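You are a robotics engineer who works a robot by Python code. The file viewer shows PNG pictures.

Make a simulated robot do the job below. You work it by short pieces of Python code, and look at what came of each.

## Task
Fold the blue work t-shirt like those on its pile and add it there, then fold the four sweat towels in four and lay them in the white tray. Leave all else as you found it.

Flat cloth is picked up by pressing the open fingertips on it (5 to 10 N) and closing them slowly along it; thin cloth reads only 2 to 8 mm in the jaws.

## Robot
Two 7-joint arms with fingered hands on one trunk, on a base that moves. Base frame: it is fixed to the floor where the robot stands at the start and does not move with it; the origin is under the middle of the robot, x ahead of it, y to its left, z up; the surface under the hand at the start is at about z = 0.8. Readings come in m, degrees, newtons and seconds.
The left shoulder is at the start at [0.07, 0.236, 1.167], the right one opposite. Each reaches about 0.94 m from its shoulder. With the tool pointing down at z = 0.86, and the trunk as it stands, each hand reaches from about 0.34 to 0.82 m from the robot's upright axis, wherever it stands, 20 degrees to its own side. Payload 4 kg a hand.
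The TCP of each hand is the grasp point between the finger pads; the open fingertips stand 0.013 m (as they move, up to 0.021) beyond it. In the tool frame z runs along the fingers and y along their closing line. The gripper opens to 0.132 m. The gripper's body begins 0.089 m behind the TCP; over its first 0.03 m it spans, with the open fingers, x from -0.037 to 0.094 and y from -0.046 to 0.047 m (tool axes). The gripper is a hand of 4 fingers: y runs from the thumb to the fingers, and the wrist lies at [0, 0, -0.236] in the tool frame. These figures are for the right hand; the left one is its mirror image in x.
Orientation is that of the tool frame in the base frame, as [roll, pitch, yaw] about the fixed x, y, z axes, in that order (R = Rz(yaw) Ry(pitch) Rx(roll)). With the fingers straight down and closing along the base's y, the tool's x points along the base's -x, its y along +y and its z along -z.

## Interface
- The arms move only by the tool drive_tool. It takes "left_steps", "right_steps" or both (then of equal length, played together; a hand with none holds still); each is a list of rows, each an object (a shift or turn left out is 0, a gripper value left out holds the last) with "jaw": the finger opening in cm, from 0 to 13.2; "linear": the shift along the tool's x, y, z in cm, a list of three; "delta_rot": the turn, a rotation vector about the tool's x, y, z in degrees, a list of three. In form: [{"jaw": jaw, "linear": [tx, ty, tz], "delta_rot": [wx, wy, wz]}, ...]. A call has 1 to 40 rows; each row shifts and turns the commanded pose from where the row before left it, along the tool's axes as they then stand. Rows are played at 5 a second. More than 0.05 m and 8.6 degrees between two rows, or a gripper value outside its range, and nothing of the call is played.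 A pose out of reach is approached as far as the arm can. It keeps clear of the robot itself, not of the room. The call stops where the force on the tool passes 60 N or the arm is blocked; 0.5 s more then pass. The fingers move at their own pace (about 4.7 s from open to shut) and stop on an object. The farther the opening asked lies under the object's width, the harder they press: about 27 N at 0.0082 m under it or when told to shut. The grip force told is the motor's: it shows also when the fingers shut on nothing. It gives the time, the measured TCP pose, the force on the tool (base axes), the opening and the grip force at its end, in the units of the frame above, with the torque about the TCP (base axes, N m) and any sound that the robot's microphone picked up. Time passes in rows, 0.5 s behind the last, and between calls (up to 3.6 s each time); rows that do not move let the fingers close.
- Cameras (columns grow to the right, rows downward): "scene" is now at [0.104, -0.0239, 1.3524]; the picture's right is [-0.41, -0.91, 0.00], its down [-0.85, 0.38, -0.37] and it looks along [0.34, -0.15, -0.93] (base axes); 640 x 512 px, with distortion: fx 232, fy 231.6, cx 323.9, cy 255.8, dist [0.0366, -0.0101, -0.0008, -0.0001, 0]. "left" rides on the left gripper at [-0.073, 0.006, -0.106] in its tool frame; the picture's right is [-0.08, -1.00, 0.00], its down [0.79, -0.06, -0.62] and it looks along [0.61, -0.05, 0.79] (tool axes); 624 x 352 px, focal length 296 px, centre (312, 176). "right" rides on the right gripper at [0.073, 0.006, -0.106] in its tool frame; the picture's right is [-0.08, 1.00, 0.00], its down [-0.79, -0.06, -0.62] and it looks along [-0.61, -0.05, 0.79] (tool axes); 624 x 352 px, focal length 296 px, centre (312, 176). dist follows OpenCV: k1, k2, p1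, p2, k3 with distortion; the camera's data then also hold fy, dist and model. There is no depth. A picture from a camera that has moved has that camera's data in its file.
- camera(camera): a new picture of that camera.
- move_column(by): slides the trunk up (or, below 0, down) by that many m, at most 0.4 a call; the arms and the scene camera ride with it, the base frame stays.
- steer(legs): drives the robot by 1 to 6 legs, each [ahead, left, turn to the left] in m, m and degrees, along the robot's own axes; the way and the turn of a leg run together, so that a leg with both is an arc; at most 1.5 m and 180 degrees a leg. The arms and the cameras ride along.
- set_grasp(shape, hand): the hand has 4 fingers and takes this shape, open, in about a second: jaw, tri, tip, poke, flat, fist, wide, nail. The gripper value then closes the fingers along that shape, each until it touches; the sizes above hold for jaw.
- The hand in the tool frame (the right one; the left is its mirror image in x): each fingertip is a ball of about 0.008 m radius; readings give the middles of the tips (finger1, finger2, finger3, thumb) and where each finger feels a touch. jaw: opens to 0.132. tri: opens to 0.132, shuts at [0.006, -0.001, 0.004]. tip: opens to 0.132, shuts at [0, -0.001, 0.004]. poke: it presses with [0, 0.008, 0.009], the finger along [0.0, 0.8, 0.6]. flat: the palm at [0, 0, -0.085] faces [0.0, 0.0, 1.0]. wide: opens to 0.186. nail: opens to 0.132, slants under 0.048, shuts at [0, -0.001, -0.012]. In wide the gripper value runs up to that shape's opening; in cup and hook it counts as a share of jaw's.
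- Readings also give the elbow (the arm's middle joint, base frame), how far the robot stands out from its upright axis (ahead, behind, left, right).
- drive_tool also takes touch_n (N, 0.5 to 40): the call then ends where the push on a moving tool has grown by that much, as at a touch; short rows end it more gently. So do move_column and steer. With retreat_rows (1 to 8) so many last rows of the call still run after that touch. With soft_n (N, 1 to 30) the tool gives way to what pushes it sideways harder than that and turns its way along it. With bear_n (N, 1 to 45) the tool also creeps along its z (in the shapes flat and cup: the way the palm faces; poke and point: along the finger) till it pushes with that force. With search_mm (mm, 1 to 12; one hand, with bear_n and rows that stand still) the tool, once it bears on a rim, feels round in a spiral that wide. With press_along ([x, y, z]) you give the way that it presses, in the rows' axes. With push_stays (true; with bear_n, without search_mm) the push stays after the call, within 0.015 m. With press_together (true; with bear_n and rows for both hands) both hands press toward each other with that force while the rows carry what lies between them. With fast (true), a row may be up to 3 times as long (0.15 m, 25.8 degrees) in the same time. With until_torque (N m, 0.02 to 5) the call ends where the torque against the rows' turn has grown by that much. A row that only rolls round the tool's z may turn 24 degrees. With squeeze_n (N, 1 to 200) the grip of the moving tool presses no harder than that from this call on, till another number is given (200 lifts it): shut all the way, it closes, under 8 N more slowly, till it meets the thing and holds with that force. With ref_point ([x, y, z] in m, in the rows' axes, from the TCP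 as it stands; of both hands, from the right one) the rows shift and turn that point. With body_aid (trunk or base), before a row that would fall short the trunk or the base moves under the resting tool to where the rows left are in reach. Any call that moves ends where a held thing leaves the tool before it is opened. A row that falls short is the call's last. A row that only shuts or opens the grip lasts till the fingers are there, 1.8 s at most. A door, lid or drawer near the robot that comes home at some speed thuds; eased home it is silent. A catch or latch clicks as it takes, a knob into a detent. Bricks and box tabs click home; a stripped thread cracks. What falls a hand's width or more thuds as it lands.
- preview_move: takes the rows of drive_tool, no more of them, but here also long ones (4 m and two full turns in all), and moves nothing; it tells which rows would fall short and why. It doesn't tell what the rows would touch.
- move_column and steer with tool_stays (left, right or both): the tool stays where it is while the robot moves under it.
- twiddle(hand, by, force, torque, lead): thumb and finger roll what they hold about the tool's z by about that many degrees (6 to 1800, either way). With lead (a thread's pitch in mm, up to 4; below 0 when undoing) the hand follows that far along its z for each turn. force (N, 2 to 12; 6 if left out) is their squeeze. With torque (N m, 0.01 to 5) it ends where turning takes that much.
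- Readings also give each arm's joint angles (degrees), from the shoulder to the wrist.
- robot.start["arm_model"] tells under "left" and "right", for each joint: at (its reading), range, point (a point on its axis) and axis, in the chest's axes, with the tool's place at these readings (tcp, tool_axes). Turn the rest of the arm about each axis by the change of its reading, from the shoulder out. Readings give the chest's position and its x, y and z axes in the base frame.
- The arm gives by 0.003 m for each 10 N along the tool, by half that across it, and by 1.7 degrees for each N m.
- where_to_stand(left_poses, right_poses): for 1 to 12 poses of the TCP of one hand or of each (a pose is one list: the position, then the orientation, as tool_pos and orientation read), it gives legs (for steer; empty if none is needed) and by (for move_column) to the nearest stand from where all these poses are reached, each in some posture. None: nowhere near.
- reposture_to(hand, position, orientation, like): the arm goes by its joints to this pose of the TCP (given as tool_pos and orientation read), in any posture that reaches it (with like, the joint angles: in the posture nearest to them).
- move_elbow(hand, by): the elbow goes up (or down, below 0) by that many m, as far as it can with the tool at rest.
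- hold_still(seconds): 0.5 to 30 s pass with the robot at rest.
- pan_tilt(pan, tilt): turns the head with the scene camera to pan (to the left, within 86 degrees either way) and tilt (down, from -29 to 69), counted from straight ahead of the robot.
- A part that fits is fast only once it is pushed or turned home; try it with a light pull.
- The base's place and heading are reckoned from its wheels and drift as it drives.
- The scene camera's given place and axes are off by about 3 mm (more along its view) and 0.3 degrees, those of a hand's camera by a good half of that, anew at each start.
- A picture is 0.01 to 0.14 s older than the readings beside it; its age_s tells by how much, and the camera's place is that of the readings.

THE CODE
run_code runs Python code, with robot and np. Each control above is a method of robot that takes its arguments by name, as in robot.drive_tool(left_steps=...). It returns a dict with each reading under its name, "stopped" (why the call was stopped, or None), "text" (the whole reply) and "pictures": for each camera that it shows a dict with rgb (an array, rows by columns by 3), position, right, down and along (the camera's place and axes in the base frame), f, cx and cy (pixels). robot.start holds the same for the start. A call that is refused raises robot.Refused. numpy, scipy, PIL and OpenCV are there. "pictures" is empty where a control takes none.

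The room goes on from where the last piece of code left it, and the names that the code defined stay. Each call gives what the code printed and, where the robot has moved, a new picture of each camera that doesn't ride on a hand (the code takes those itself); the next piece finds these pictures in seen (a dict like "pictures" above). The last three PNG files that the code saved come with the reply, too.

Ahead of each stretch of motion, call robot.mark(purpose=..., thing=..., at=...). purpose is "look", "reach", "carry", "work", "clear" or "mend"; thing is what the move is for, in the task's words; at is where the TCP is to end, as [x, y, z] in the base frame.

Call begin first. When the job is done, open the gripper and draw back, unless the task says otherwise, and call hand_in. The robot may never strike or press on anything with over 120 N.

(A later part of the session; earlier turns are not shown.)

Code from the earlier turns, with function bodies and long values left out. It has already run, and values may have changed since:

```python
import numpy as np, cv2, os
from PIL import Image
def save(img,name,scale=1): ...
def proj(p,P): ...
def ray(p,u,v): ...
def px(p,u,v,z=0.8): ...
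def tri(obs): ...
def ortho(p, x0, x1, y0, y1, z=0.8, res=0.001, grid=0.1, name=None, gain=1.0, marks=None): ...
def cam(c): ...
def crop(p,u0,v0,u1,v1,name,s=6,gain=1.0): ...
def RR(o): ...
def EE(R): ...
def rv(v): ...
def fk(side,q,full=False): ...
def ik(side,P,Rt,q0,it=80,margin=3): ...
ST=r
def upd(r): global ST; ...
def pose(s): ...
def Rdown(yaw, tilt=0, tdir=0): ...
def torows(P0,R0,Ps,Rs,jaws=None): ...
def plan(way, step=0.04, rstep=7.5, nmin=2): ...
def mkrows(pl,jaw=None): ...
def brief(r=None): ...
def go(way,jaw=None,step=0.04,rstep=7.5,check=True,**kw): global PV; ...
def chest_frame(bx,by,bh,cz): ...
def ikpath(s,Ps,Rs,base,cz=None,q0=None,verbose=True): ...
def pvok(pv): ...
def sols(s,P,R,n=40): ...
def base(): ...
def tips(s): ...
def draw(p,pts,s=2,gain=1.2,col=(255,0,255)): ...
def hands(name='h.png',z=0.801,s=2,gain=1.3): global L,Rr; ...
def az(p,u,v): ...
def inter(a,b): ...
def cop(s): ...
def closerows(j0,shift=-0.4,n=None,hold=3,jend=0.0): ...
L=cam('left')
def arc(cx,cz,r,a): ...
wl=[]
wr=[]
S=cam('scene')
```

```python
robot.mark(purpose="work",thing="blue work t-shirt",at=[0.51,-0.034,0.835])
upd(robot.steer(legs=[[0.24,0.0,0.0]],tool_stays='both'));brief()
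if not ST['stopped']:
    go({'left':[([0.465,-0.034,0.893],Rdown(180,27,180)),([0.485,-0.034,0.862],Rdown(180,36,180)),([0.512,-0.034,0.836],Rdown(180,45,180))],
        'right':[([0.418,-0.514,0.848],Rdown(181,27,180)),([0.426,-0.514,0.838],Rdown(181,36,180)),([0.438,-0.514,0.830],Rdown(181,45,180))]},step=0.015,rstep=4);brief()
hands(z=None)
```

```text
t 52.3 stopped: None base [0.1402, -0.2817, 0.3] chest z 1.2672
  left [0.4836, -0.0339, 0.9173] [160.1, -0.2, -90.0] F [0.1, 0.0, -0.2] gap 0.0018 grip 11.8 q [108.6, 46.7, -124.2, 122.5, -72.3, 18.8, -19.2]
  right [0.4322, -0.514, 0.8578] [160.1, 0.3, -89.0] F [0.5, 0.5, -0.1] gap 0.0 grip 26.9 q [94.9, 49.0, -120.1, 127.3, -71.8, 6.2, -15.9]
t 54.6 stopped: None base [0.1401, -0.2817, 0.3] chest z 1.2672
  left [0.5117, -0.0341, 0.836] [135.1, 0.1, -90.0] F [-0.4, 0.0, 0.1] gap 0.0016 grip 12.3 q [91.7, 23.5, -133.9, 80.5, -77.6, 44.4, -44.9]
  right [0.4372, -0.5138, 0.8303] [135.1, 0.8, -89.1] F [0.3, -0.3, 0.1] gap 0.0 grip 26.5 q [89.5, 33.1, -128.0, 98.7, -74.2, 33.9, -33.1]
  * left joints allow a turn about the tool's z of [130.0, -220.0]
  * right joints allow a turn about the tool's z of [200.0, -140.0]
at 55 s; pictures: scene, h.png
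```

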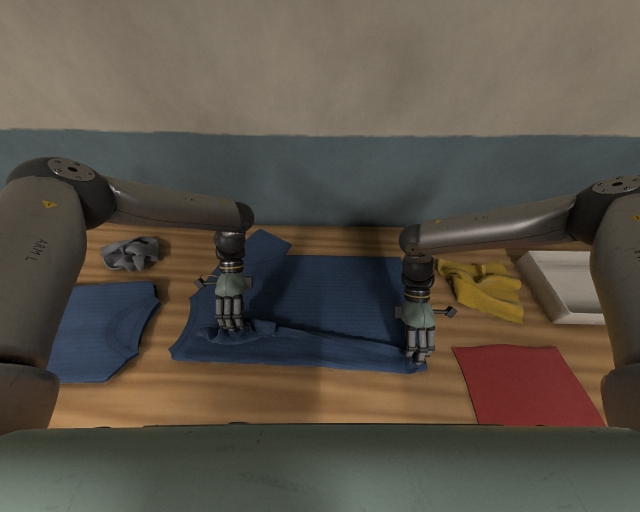

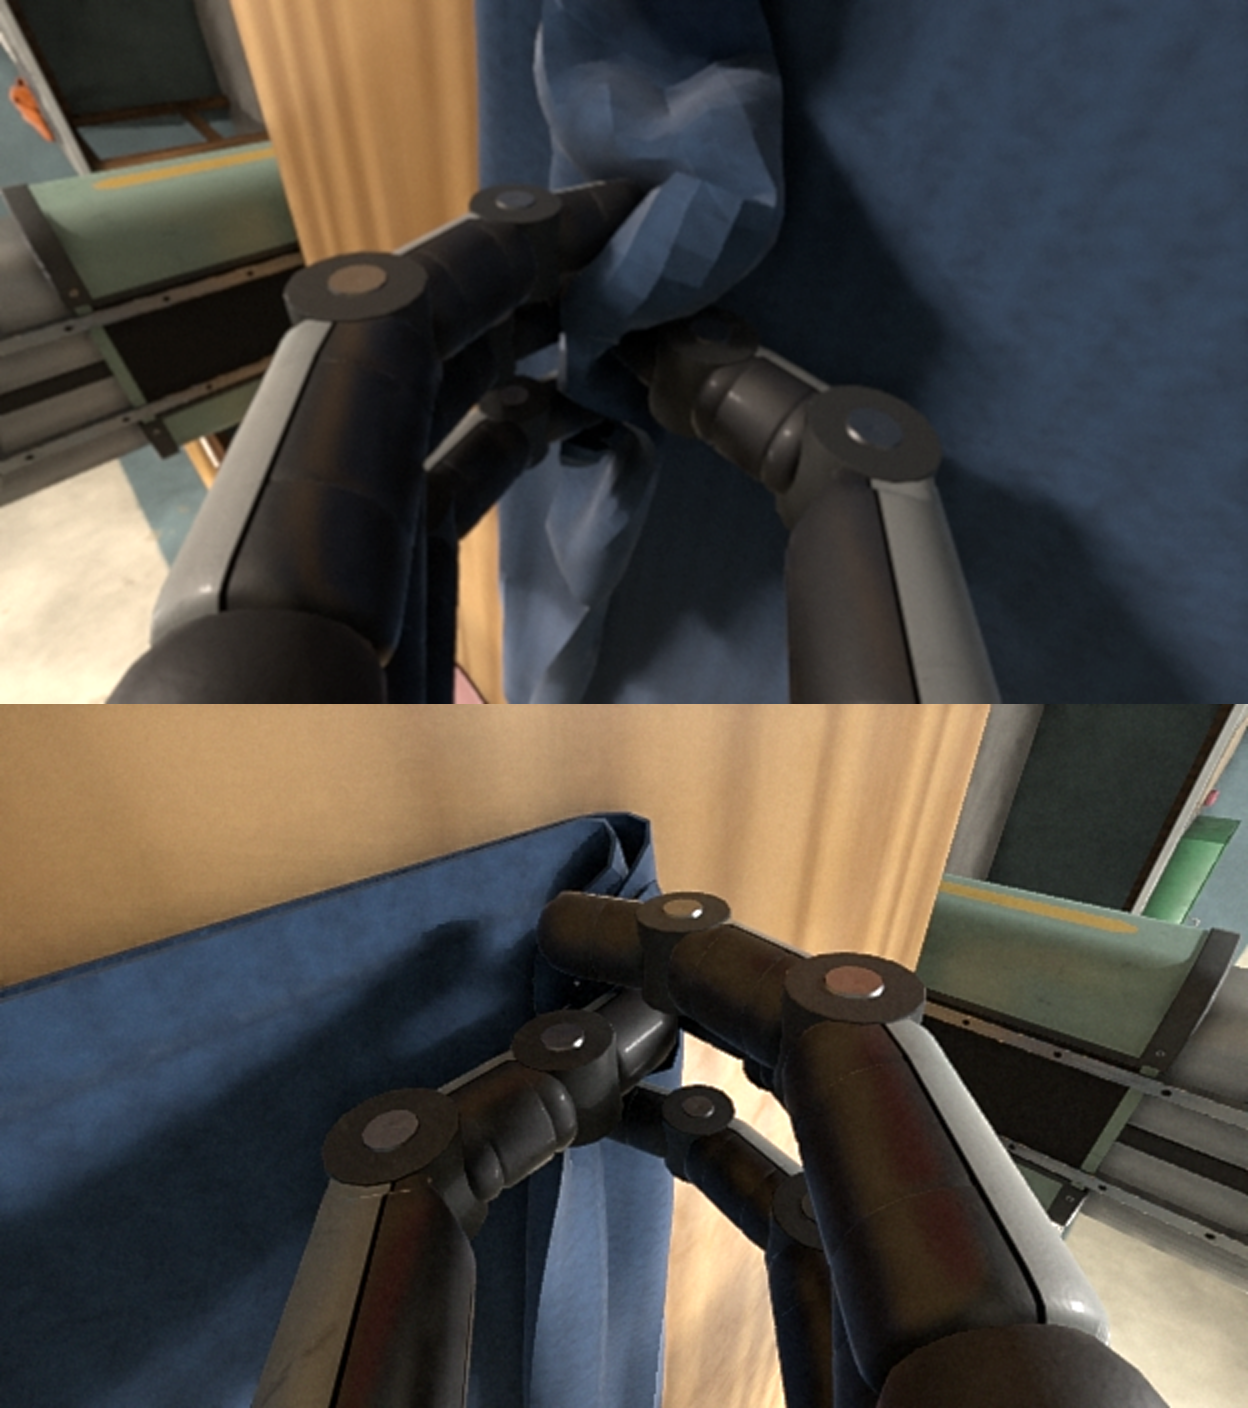

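```python
def shirtview(x0=0.3,x1=0.98,y0=-0.65,y1=0.25,z=0.803,res=0.0008,gain=1.8,name='o.png',marks=None):
    global S
    S=cam('scene');return ortho(S,x0,x1,y0,y1,z=z,res=res,gain=gain,grid=0.05,name=name,marks=marks)
shirtview()
print(px(Rr,648/2,(820-704)/2,0.806),px(L,477/2,50/2,0.806))
```

```text
[ 0.40192929 -0.54396805  0.806     ] [ 0.41684743 -0.00253821  0.806     ]
at 55 s; pictures: o.png
```

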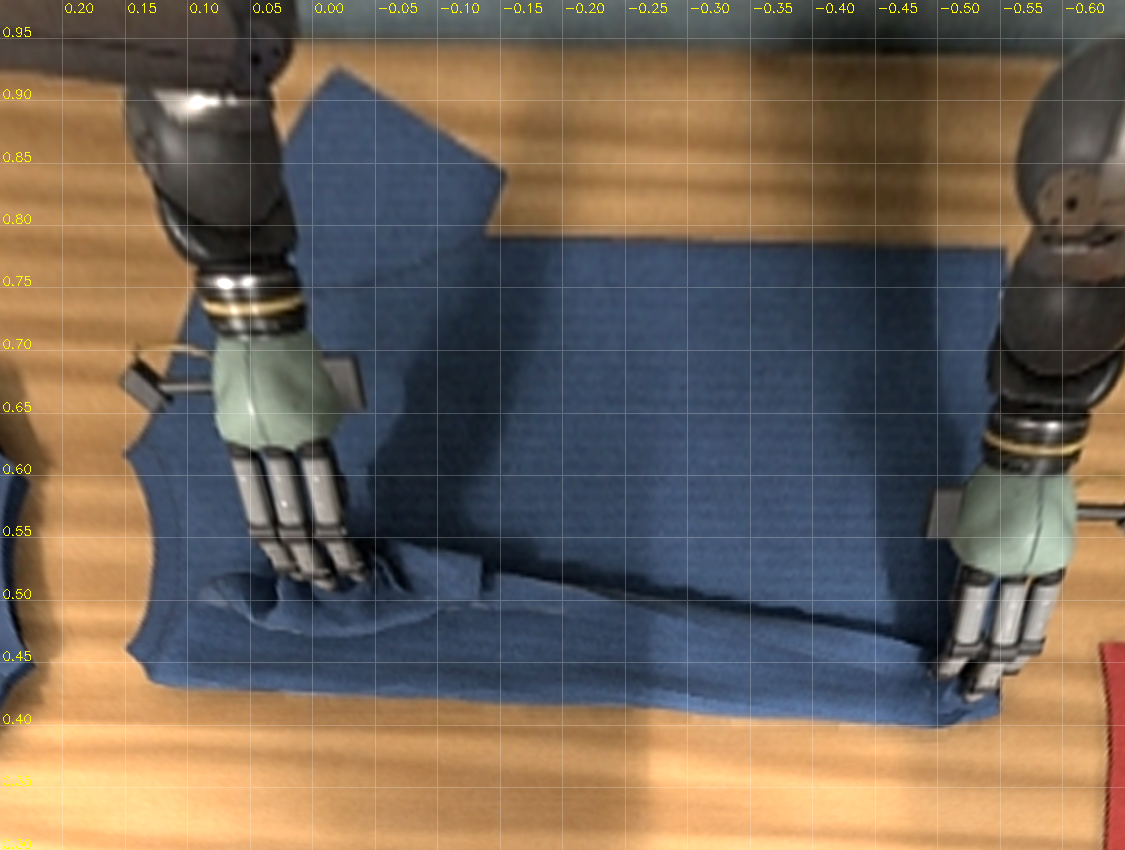

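```python
robot.mark(purpose="mend",thing="blue work t-shirt",at=[0.36,-0.03,0.885])
go({'left':[([0.47,-0.032,0.885],Rdown(180,42,180)),([0.41,-0.03,0.903],Rdown(180,38,180)),([0.36,-0.028,0.885],Rdown(180,35,180))]},step=0.02,rstep=4);brief()
shirtview()
hands(z=None)
```

```text
t 57.3 stopped: None base [0.1401, -0.2817, 0.3] chest z 1.2675
  left [0.3594, -0.0279, 0.8852] [144.6, 0.0, -90.0] F [0.4, -0.4, -0.2] gap 0.0016 grip 11.5 q [101.5, 48.1, -130.3, 129.7, -69.2, 20.8, -15.5]
  right [0.4375, -0.5136, 0.8303] [135.2, 0.8, -89.1] F [0.2, 0.6, 0.5] gap 0.0 grip 26.7 q [89.5, 33.1, -128.0, 98.6, -74.2, 33.8, -33.2]
  * left joints allow a turn about the tool's z of [150.0, -180.0]
at 58 s; pictures: scene, o.png, h.png
```

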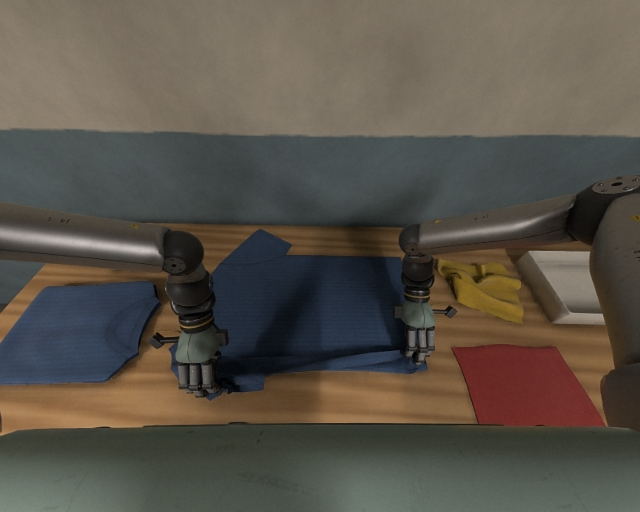

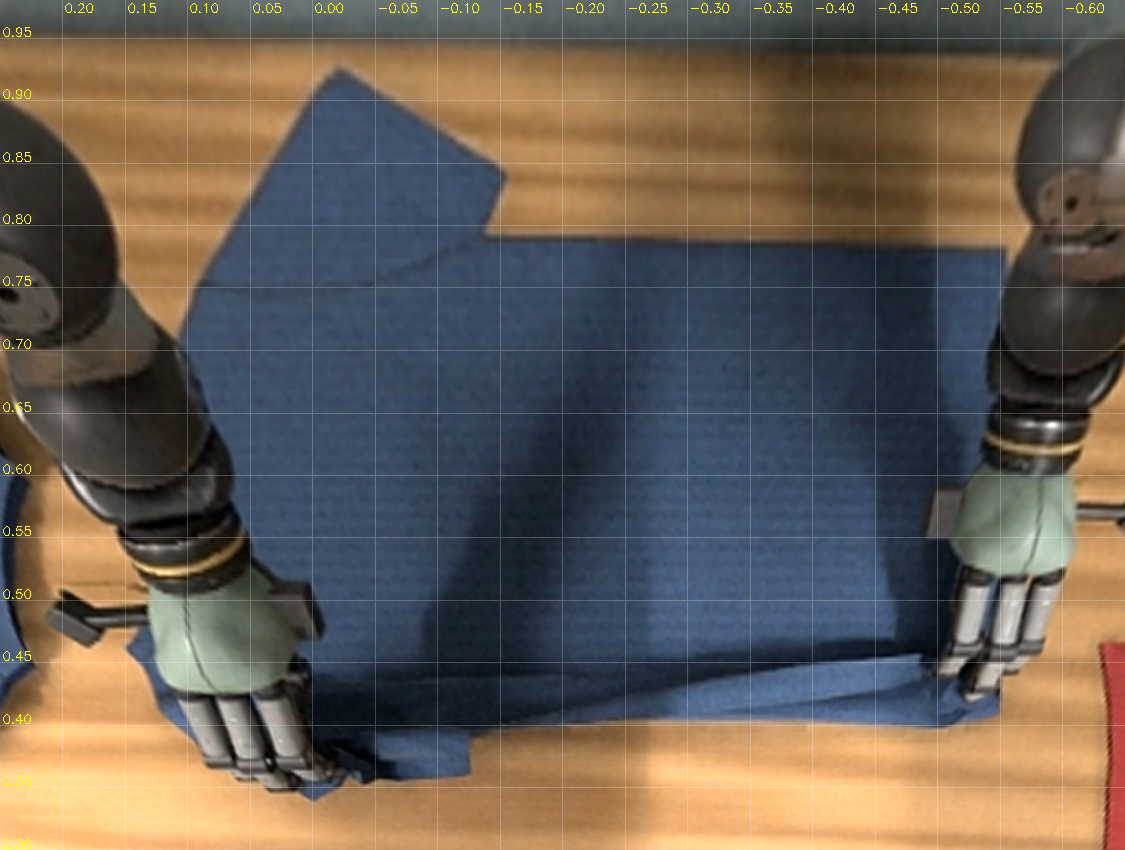

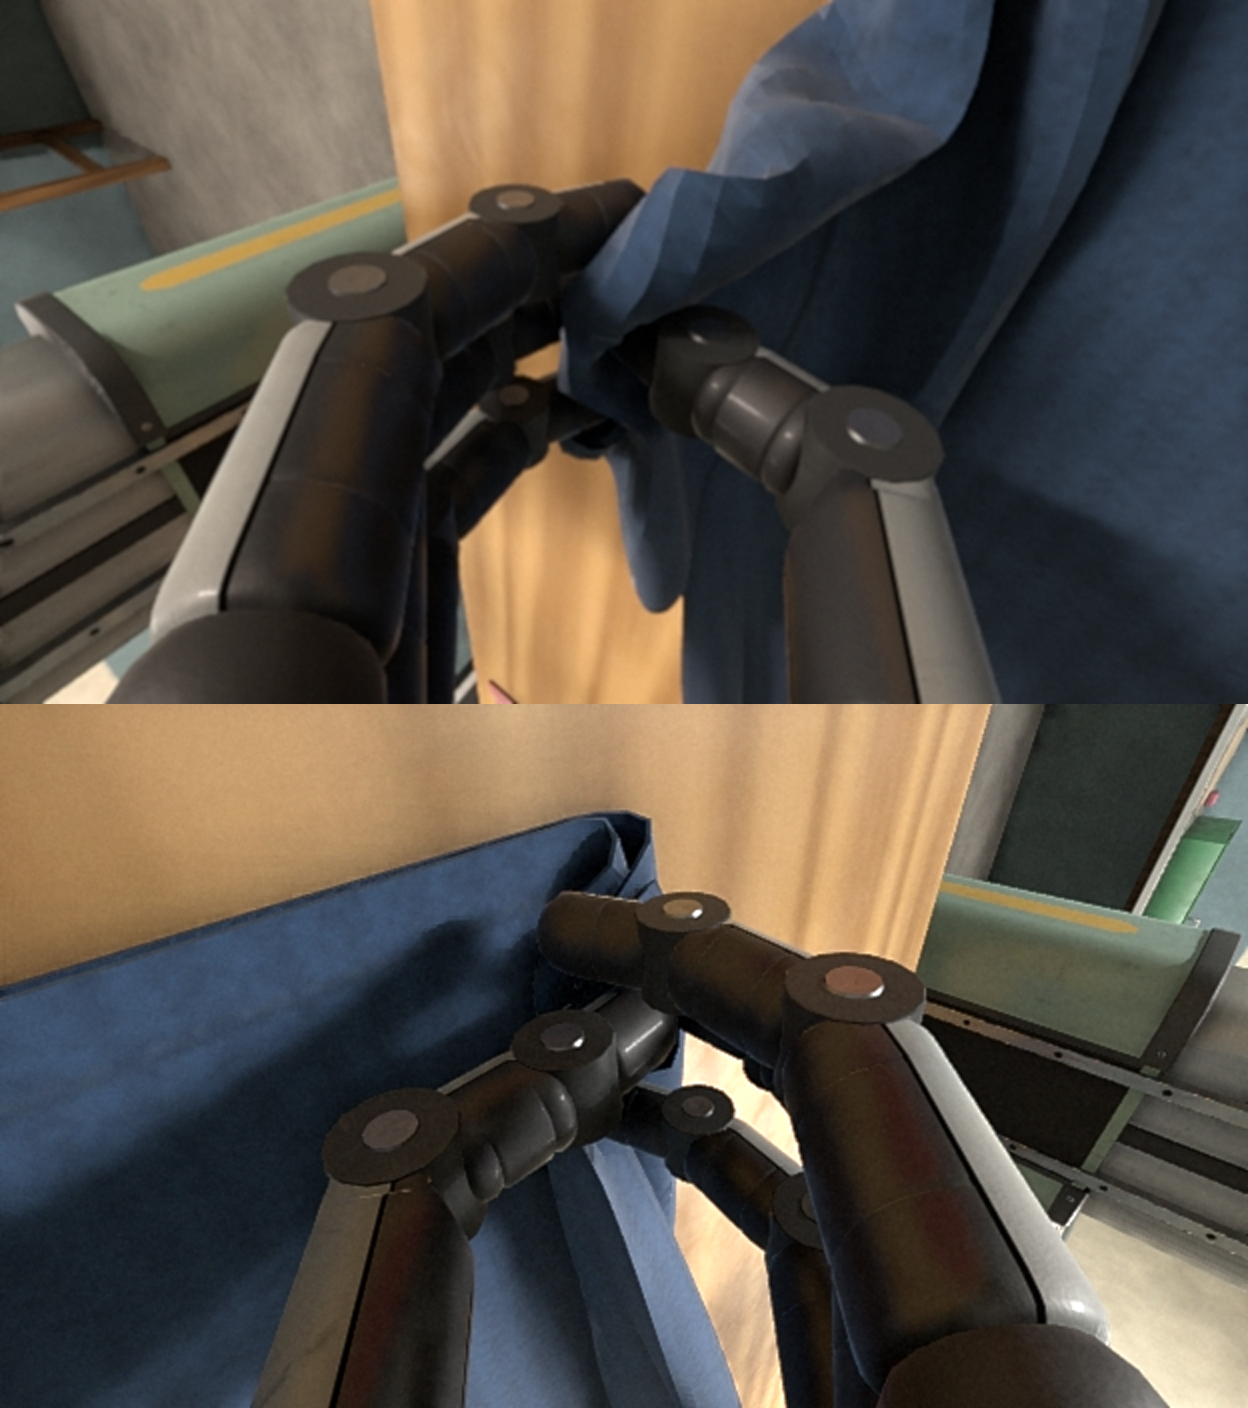

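```python
robot.mark(purpose="work",thing="blue work t-shirt",at=[0.485,-0.028,0.838])
go({'left':[([0.385,-0.026,0.868],Rdown(180,37,180)),([0.435,-0.026,0.858],Rdown(180,41,180)),([0.485,-0.026,0.84],Rdown(180,45,180))]},step=0.015,rstep=4);brief()
shirtview()
hands(z=None)
```

```text
t 60.5 stopped: None base [0.1401, -0.2817, 0.3] chest z 1.2675
  left [0.4858, -0.0259, 0.8409] [135.4, 0.0, -90.0] F [-0.2, 0.3, -0.1] gap 0.0016 grip 12.4 q [93.4, 28.2, -133.6, 88.7, -75.1, 41.2, -40.3]
  right [0.4374, -0.5138, 0.8303] [135.2, 0.8, -89.1] F [0.3, 0.4, 0.3] gap 0.0 grip 26.3 q [89.5, 33.1, -127.9, 98.7, -74.2, 33.8, -33.1]
  * left joints allow a turn about the tool's z of [130.0, -210.0]
at 61 s; pictures: scene, o.png, h.png
```

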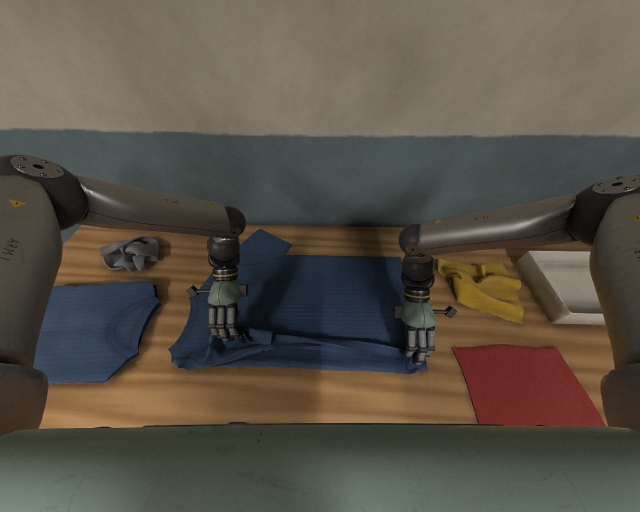

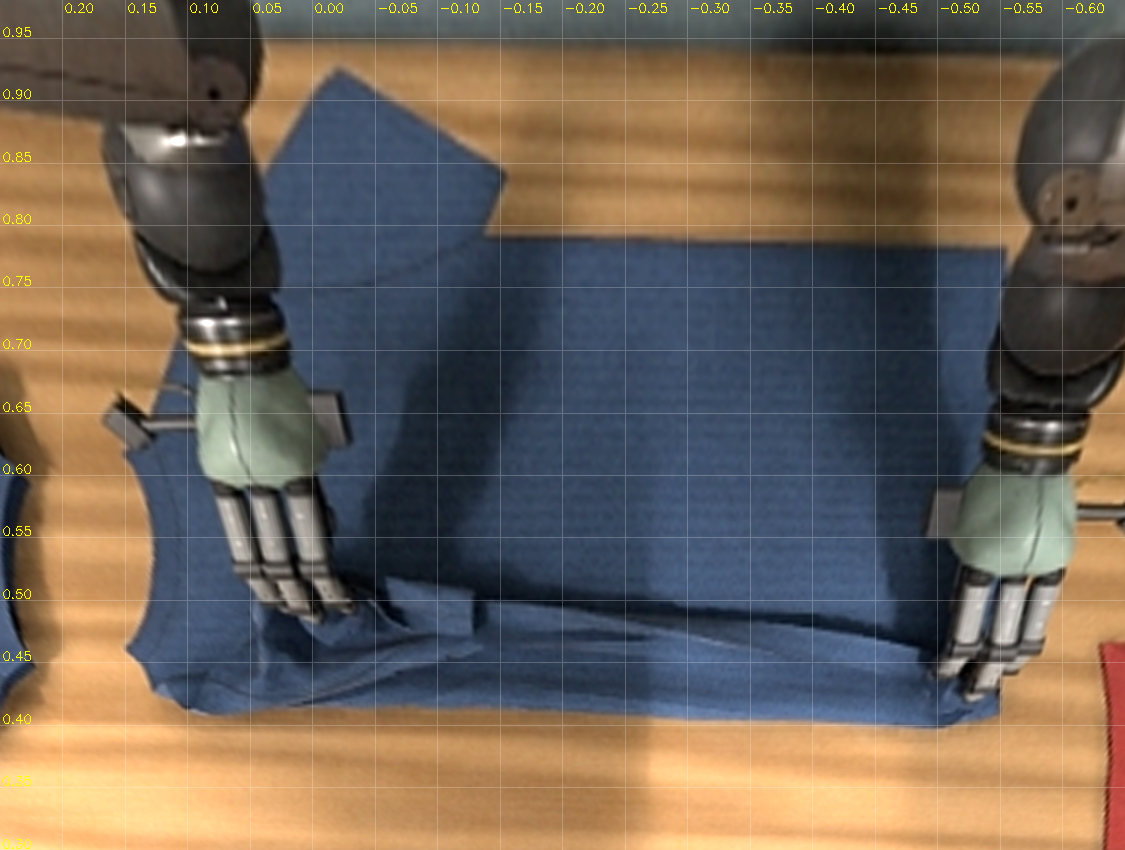

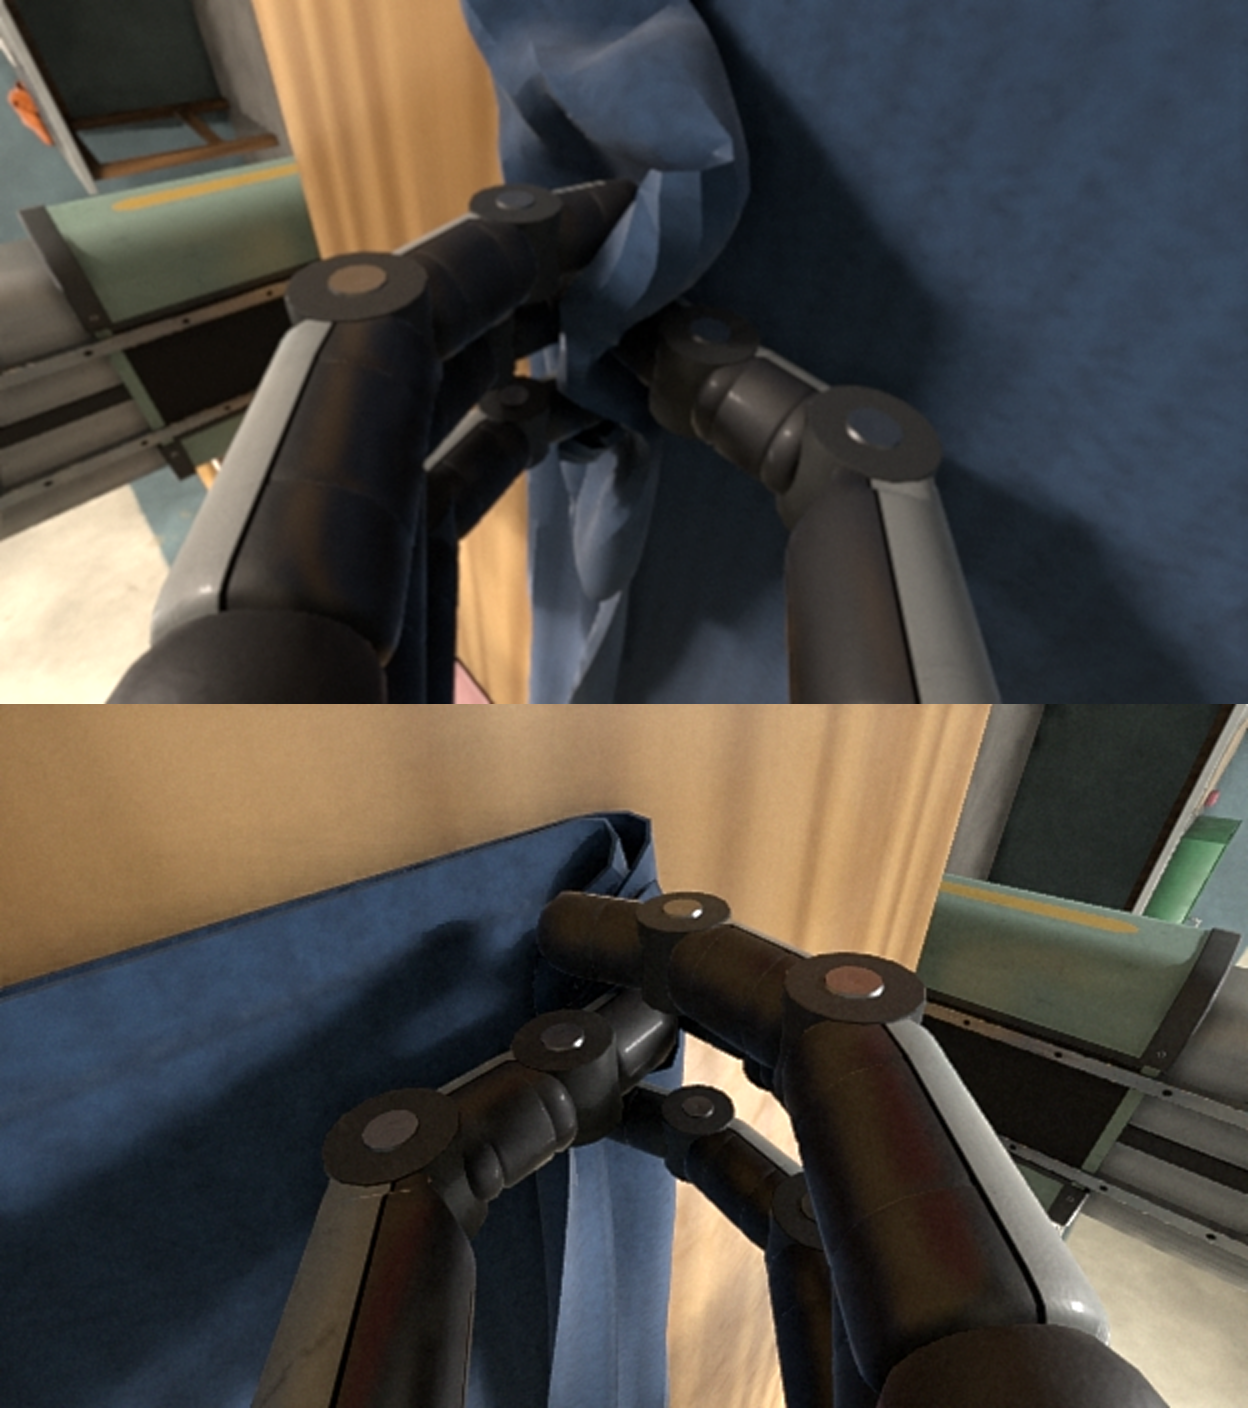

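```python
robot.mark(purpose="work",thing="blue work t-shirt",at=[0.515,-0.022,0.838])
go({'left':[([0.515,-0.022,0.838],None)],'right':[([0.446,-0.514,0.83],None)]},step=0.01)
robot.mark(purpose="clear",thing="blue work t-shirt",at=[0.58,-0.022,0.89])
op=[{'jaw':j,'linear':[0,0.25,0]} for j in (0.6,1.2,1.8,2.4,3.0,3.6)]
bk=[{'jaw':j,'linear':[0,-0.3,-1.2]} for j in (4.2,4.8,5.4,6.0,6.5,6.5)]
upd(robot.drive_tool(left_steps=op+bk,right_steps=op+bk));brief()
shirtview()
hands(z=None)
```

```text
t 64.7 stopped: None base [0.1401, -0.2817, 0.3] chest z 1.265
  left [0.568, -0.0219, 0.8872] [135.3, 0.0, -90.0] F [0.0, 0.3, -0.1] gap 0.0628 grip 0.1 q [99.5, 14.6, -146.4, 70.9, -78.7, 59.7, -55.1]
  right [0.4992, -0.5143, 0.8788] [135.1, 0.8, -89.5] F [0.4, -0.5, -0.2] gap 0.0628 grip 0.1 q [98.9, 26.3, -134.4, 90.6, -75.8, 46.3, -39.6]
  * left joints allow a turn about the tool's z of [110.0, -230.0]
  * right joints allow a turn about the tool's z of [210.0, -140.0]
at 65 s; pictures: scene, o.png, h.png
```

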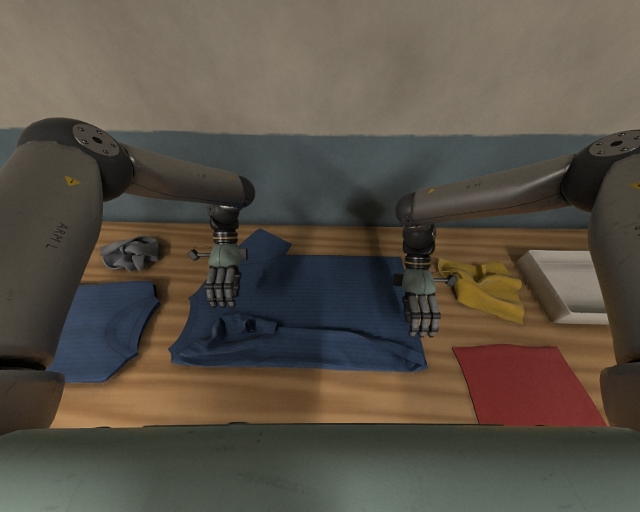

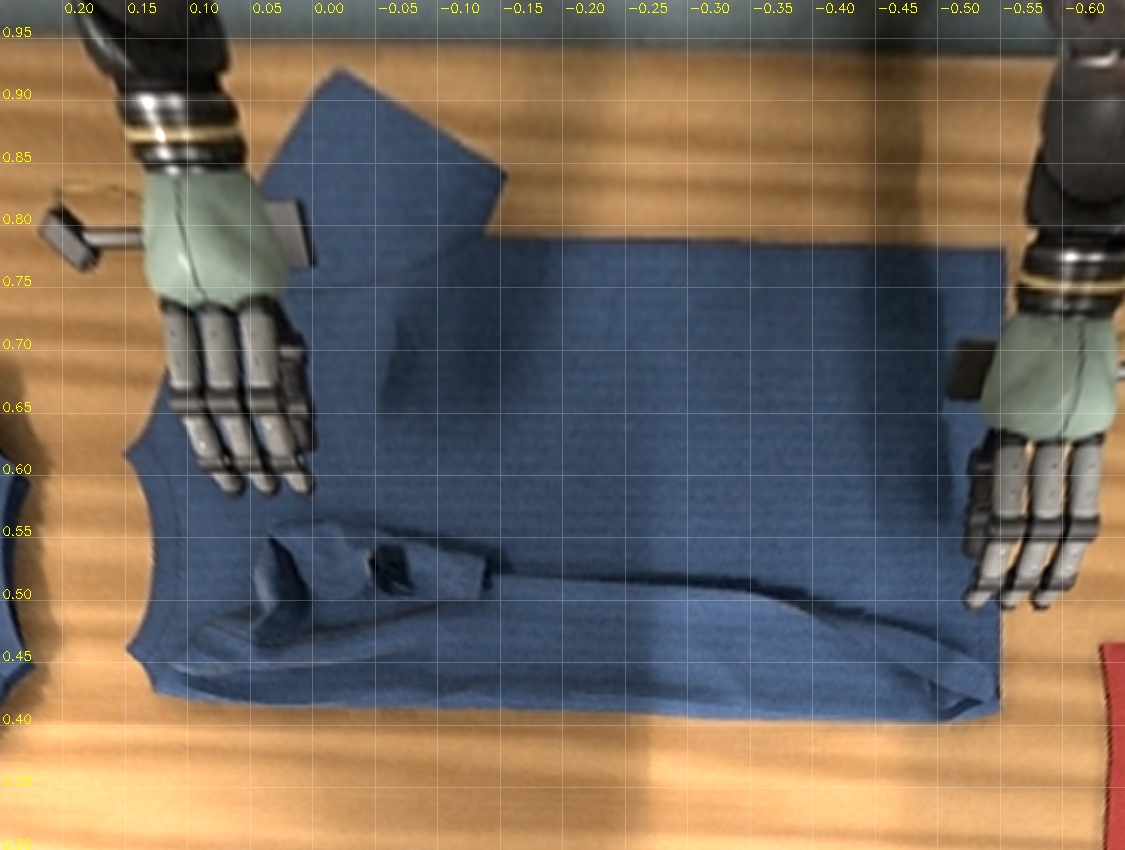

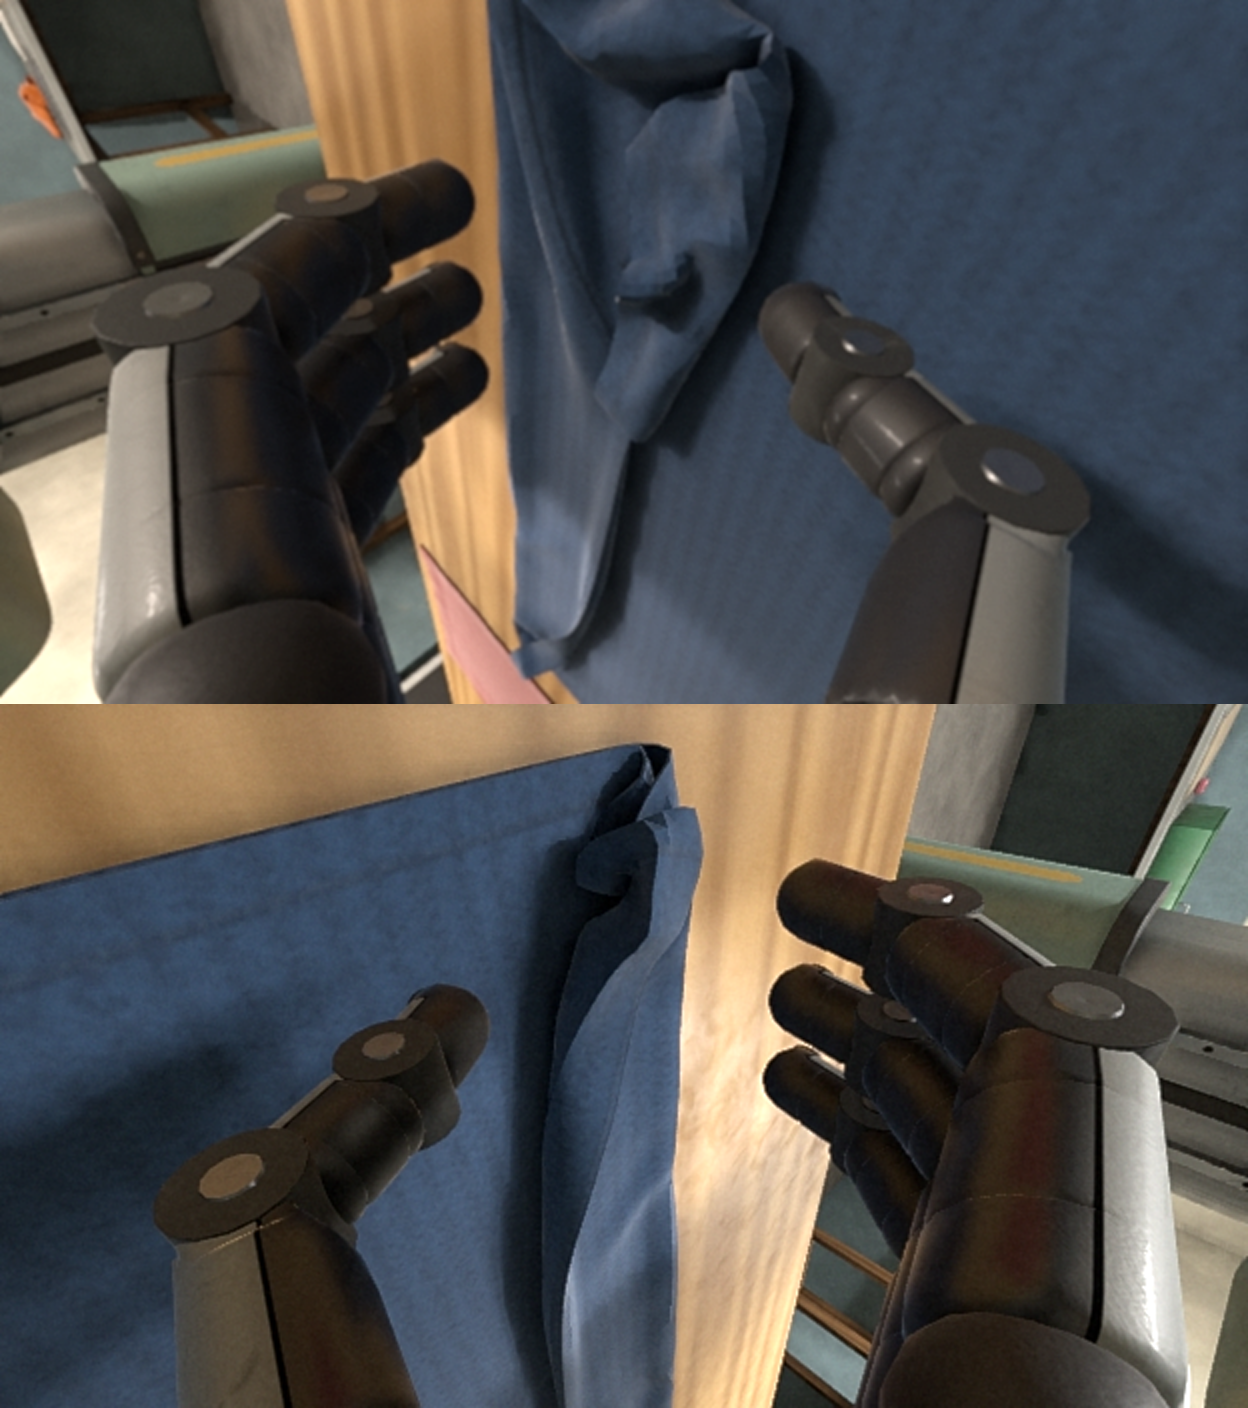

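```python
def avgcam(c,n=4):
    ps=[cam(c) for i in range(n)];p=dict(ps[-1]);p['rgb']=np.mean([q['rgb'].astype(float) for q in ps],0).round().astype(np.uint8);return p
def enh(p,u0,v0,u1,v1,s=6,lo=1,hi=99,name=None,grid=None):
    im=p['rgb'][v0:v1,u0:u1].astype(float)
    g=im.mean(2);a,b=np.percentile(g,lo),np.percentile(g,hi)
    im=np.clip((im-a*0.6)/(b-a*0.6),0,1)**0.8*255
    im=cv2.resize(im.astype(np.uint8),None,fx=s,fy=s,interpolation=cv2.INTER_CUBIC)
    if grid:
        for u in range((u0//grid+1)*grid,u1,grid):
            x=int((u-u0+.5)*s);cv2.line(im,(x,0),(x,8),(255,255,0),1);cv2.putText(im,str(u),(x-12,20),0,0.4,(255,255,0),1)
        for v in range((v0//grid+1)*grid,v1,grid):
            y=int((v-v0+.5)*s);cv2.line(im,(0,y),(8,y),(255,255,0),1);cv2.putText(im,str(v),(10,y+4),0,0.4,(255,255,0),1)
    if name: Image.fromarray(im).save(name)
    return im
S=avgcam('scene');L=avgcam('left');Rr=avgcam('right')
print(ST['clock'])
a=enh(S,180,300,300,365,10,hi=97,grid=10);b=enh(S,330,325,450,380,10,hi=60,grid=10)
save(np.vstack([a,b]),'c1.png')
a=enh(L,240,0,410,240,4,hi=90,grid=20);b=enh(Rr,250,0,380,240,4,hi=62,grid=20)
save(np.hstack([a,b]),'c2.png')
```

```text
64.7
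at 65 s; pictures: c1.png, c2.png
```

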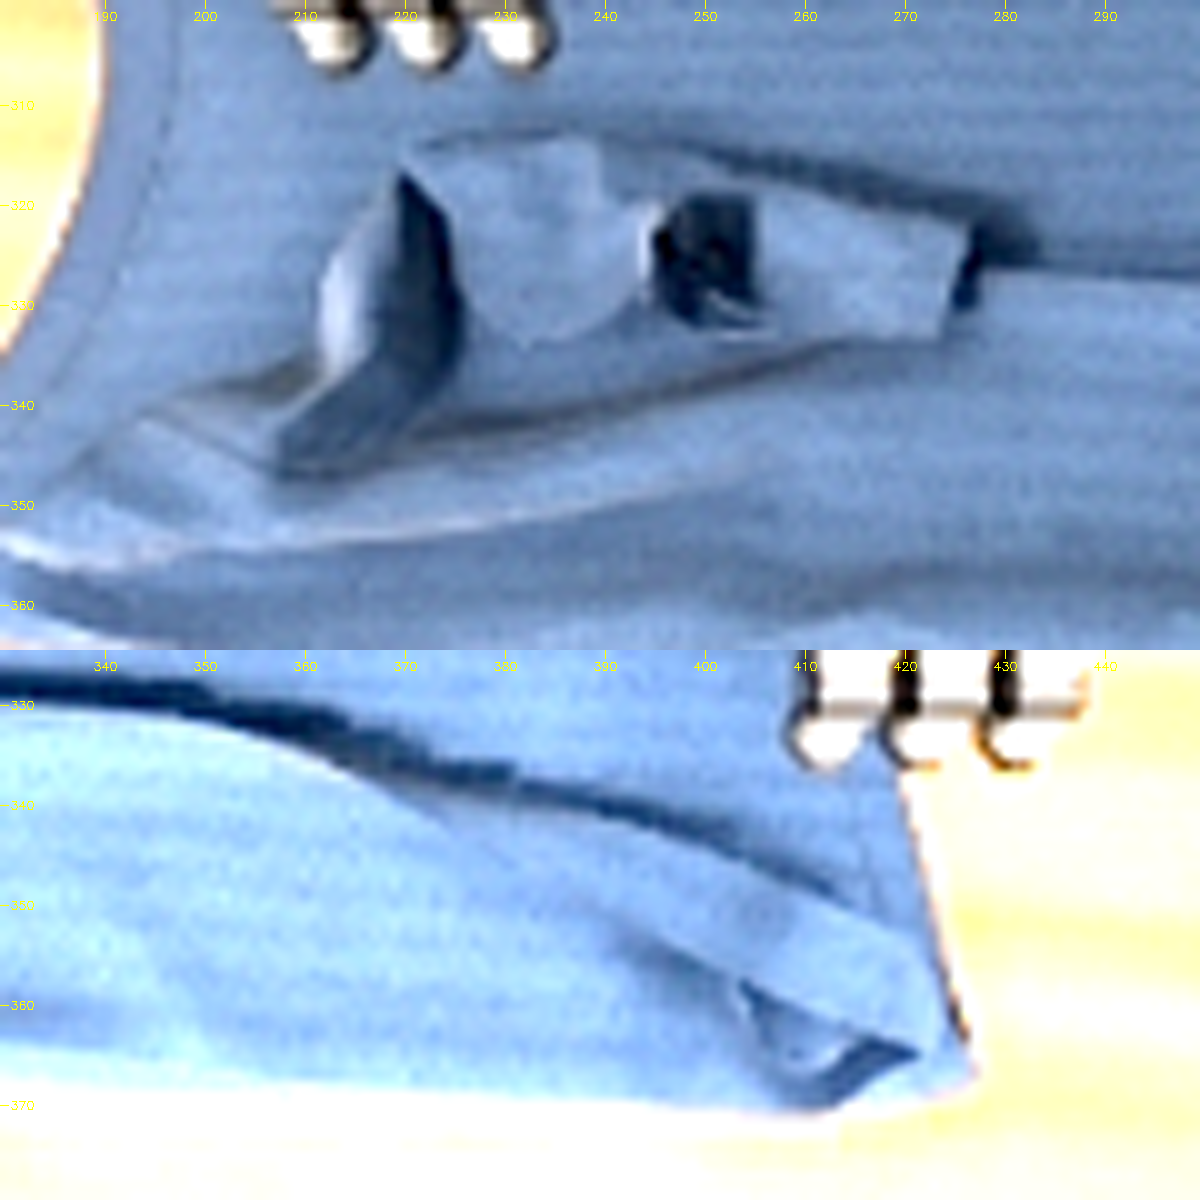

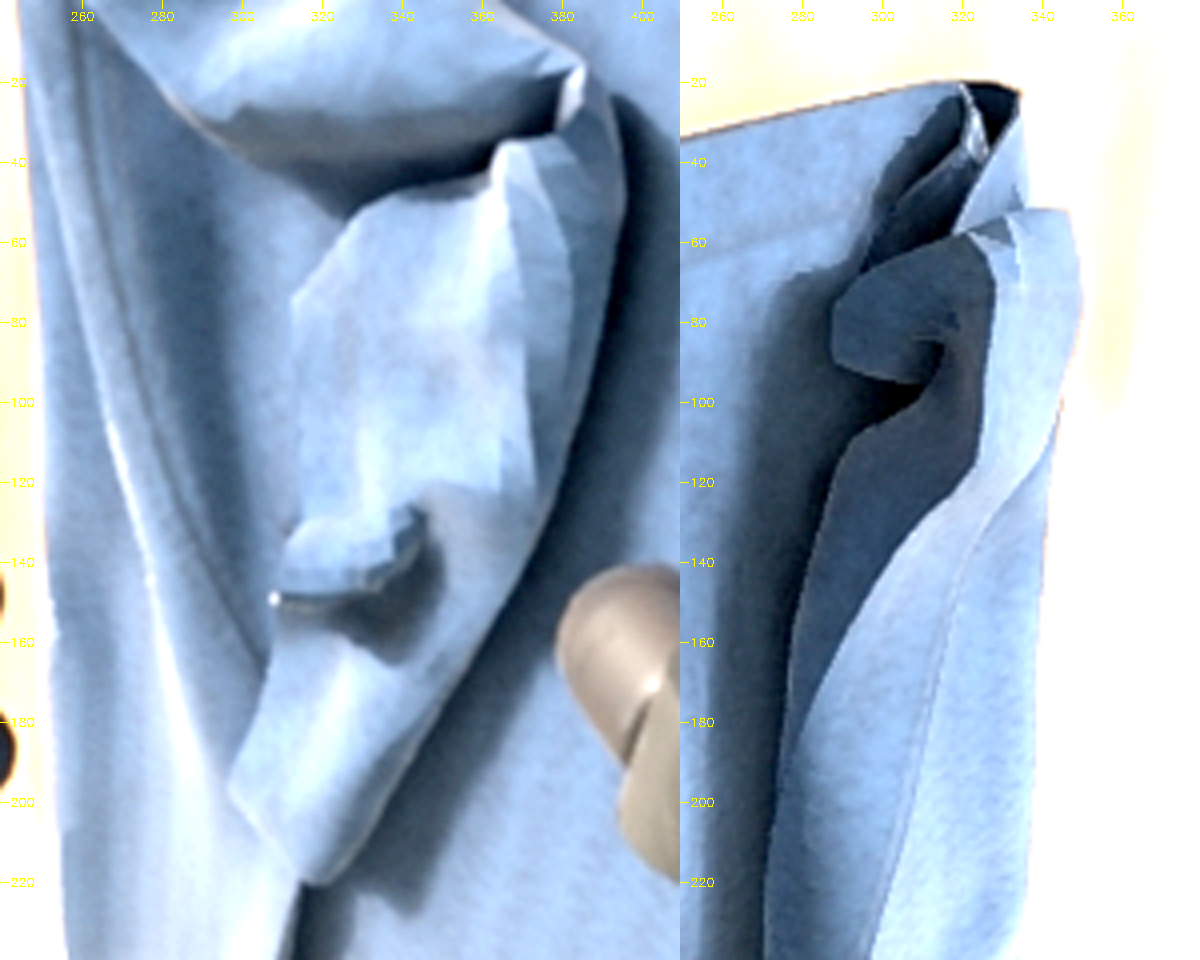

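```python
print('hem top',tri([(S,421,365),(Rr,346,52)]))
print('hem fold',tri([(S,427.5,367),(Rr,334,22)]))
print('hem b',tri([(S,421,354),(Rr,322,58)]))
print('pleat',tri([(S,245,329),(L,308,150)]),tri([(S,246,320),(L,345,127)]))
print('tip',tri([(S,233,334),(L,313,75)]))
print('nose',tri([(S,219.5,316),(L,386,15)]))
print('cuff lo',tri([(S,273,333),(L,297,197)]),tri([(S,277,322),(L,320,220)]))
```

```text
hem top (array([ 0.41234475, -0.52823782,  0.82433545]), [array([0.8, 0.4]), array([-1.4,  2.7])])
hem fold (array([ 0.41087996, -0.54641292,  0.81365066]), [array([0.2, 0.1]), array([-0.3,  0.6])])
hem b (array([ 0.43847269, -0.53269122,  0.82805924]), [array([0.3, 0.1]), array([-0.5,  1. ])])
pleat (array([ 0.50862781, -0.06383104,  0.83003418]), [array([ 2.3, -1.8]), array([-4.2, -9.1])]) (array([ 0.53419599, -0.0486039 ,  0.81493575]), [array([-0.8,  0.6]), array([1.4, 3.4])])
tip (array([ 0.4960598 , -0.0219886 ,  0.81243263]), [array([ 0., -0.]), array([-0.1, -0.2])])
nose (array([0.54772385, 0.02672949, 0.81850467]), [array([ 0.5, -0.2]), array([-1., -3.])])
cuff lo (array([ 0.49542698, -0.13536649,  0.81969519]), [array([-0.1,  0.1]), array([0.1, 0.3])]) (array([ 0.5265592 , -0.1421187 ,  0.81994818]), [array([-0.2,  0.3]), array([0.5, 1.1])])
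at 65 s; pictures: none, as the robot has not moved
```

```python
def tcp_for(tip,R,gap): return np.array(tip)-R@np.array([0,gap/200+0.008,0.005])
Rs=Rdown(180,14,0);Rs2=Rdown(180,8,0)
wl=[(tcp_for([0.49,-0.04,0.885],Rdown(180,10,180),6.5),Rdown(180,10,180)),(tcp_for([0.476,-0.04,0.85],Rs,6.5),Rs),(tcp_for([0.478,-0.04,0.817],Rs,6.5),Rs)]
wr=[(tcp_for([0.41,-0.51,0.885],Rdown(180,15,180),6.5),Rdown(180,15,180)),(tcp_for([0.388,-0.51,0.86],Rs2,6.5),Rs2),(tcp_for([0.388,-0.51,0.828],Rs2,6.5),Rs2)]
pl=plan({'left':wl,'right':wr},step=0.02,rstep=7);rows=mkrows(pl);print(len(rows['left_steps']));print(robot.preview_move(**rows)['text'])
```

```text
12
right hand would fall short: row 9, 10 (row 9: joint 4 at its end (1 is at the shoulder); short by 0.005 m and 5.0 degrees; the last pose is in reach with the trunk moved by 0.05 m; with body_aid the robot looks for a place from which the rows are in reach)
left fingertips at the last pose, as now bent (base frame): [[0.478, -0.017, 0.817], [0.478, -0.04, 0.817], [0.478, -0.063, 0.817], [0.557, -0.04, 0.838]]
right fingertips at the last pose, as now bent (base frame): [[0.389, -0.533, 0.828], [0.389, -0.51, 0.828], [0.389, -0.487, 0.828], [0.468, -0.51, 0.84]]
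at 65 s; pictures: scene
```

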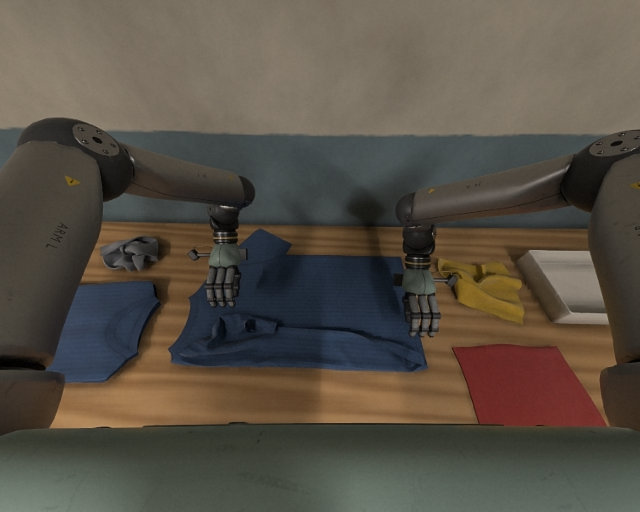

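```python
robot.mark(purpose="mend",thing="blue work t-shirt",at=[0.64,-0.035,0.83])
Rs2=Rdown(180,1,0)
wr=[(tcp_for([0.42,-0.51,0.885],Rdown(180,18,180),6.5),Rdown(180,18,180)),(tcp_for([0.39,-0.51,0.855],Rs2,6.5),Rs2),(tcp_for([0.39,-0.51,0.828],Rs2,6.5),Rs2)]
go({'left':wl,'right':wr},step=0.02,rstep=7);brief()
hands('h0.png',z=None,s=1)
wl=[(tcp_for([x,y,z],Rs,6.5),Rs) for x,y,z in ((0.52,-0.038,0.816),(0.57,-0.035,0.816),(0.61,-0.032,0.815))]
wr=[(tcp_for([x,y,z],Rdown(180,t,0),6.5),Rdown(180,t,0)) for x,y,z,t in ((0.42,-0.512,0.826,4),(0.455,-0.514,0.821,8),(0.49,-0.516,0.818,10))]
go({'left':wl,'right':wr},step=0.015);brief()
shirtview();hands(z=None)
```

```text
t 67.5 stopped: None base [0.1401, -0.2817, 0.3] chest z 1.2678
  left [0.5155, -0.0403, 0.8309] [-166.1, 0.0, -90.1] F [-0.1, 0.2, 0.0] gap 0.064 grip 0.1 q [91.5, 53.7, -123.8, 134.2, -60.5, -34.8, -16.9]
  right [0.4305, -0.5108, 0.8332] [-178.8, -0.3, -89.9] F [-0.2, 0.5, -0.1] gap 0.0642 grip 0.0 q [92.3, 51.4, -125.5, 140.3, -65.9, -25.5, -6.8]
  * left joints allow a turn about the tool's z of [160.0, -190.0]
  * right joints allow a turn about the tool's z of [180.0, -160.0]
t 70.1 stopped: None base [0.1401, -0.2817, 0.3] chest z 1.2656
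  left [0.6478, -0.0313, 0.8308] [-165.9, 0.0, -90.1] F [-0.7, 0.3, 0.4] gap 0.0642 grip 0.0 q [92.9, 48.0, -118.9, 111.7, -56.9, -20.1, -30.6]
  right [0.5289, -0.5149, 0.8302] [-170.4, 0.0, -89.8] F [0.0, -0.1, 0.2] gap 0.0644 grip 0.0 q [93.4, 51.8, -122.9, 130.0, -61.6, -26.4, -17.5]
  * left joints allow a turn about the tool's z of [150.0, -210.0]
  * right joints allow a turn about the tool's z of [190.0, -160.0]
at 70 s; pictures: scene, h0.png, o.png, h.png
```

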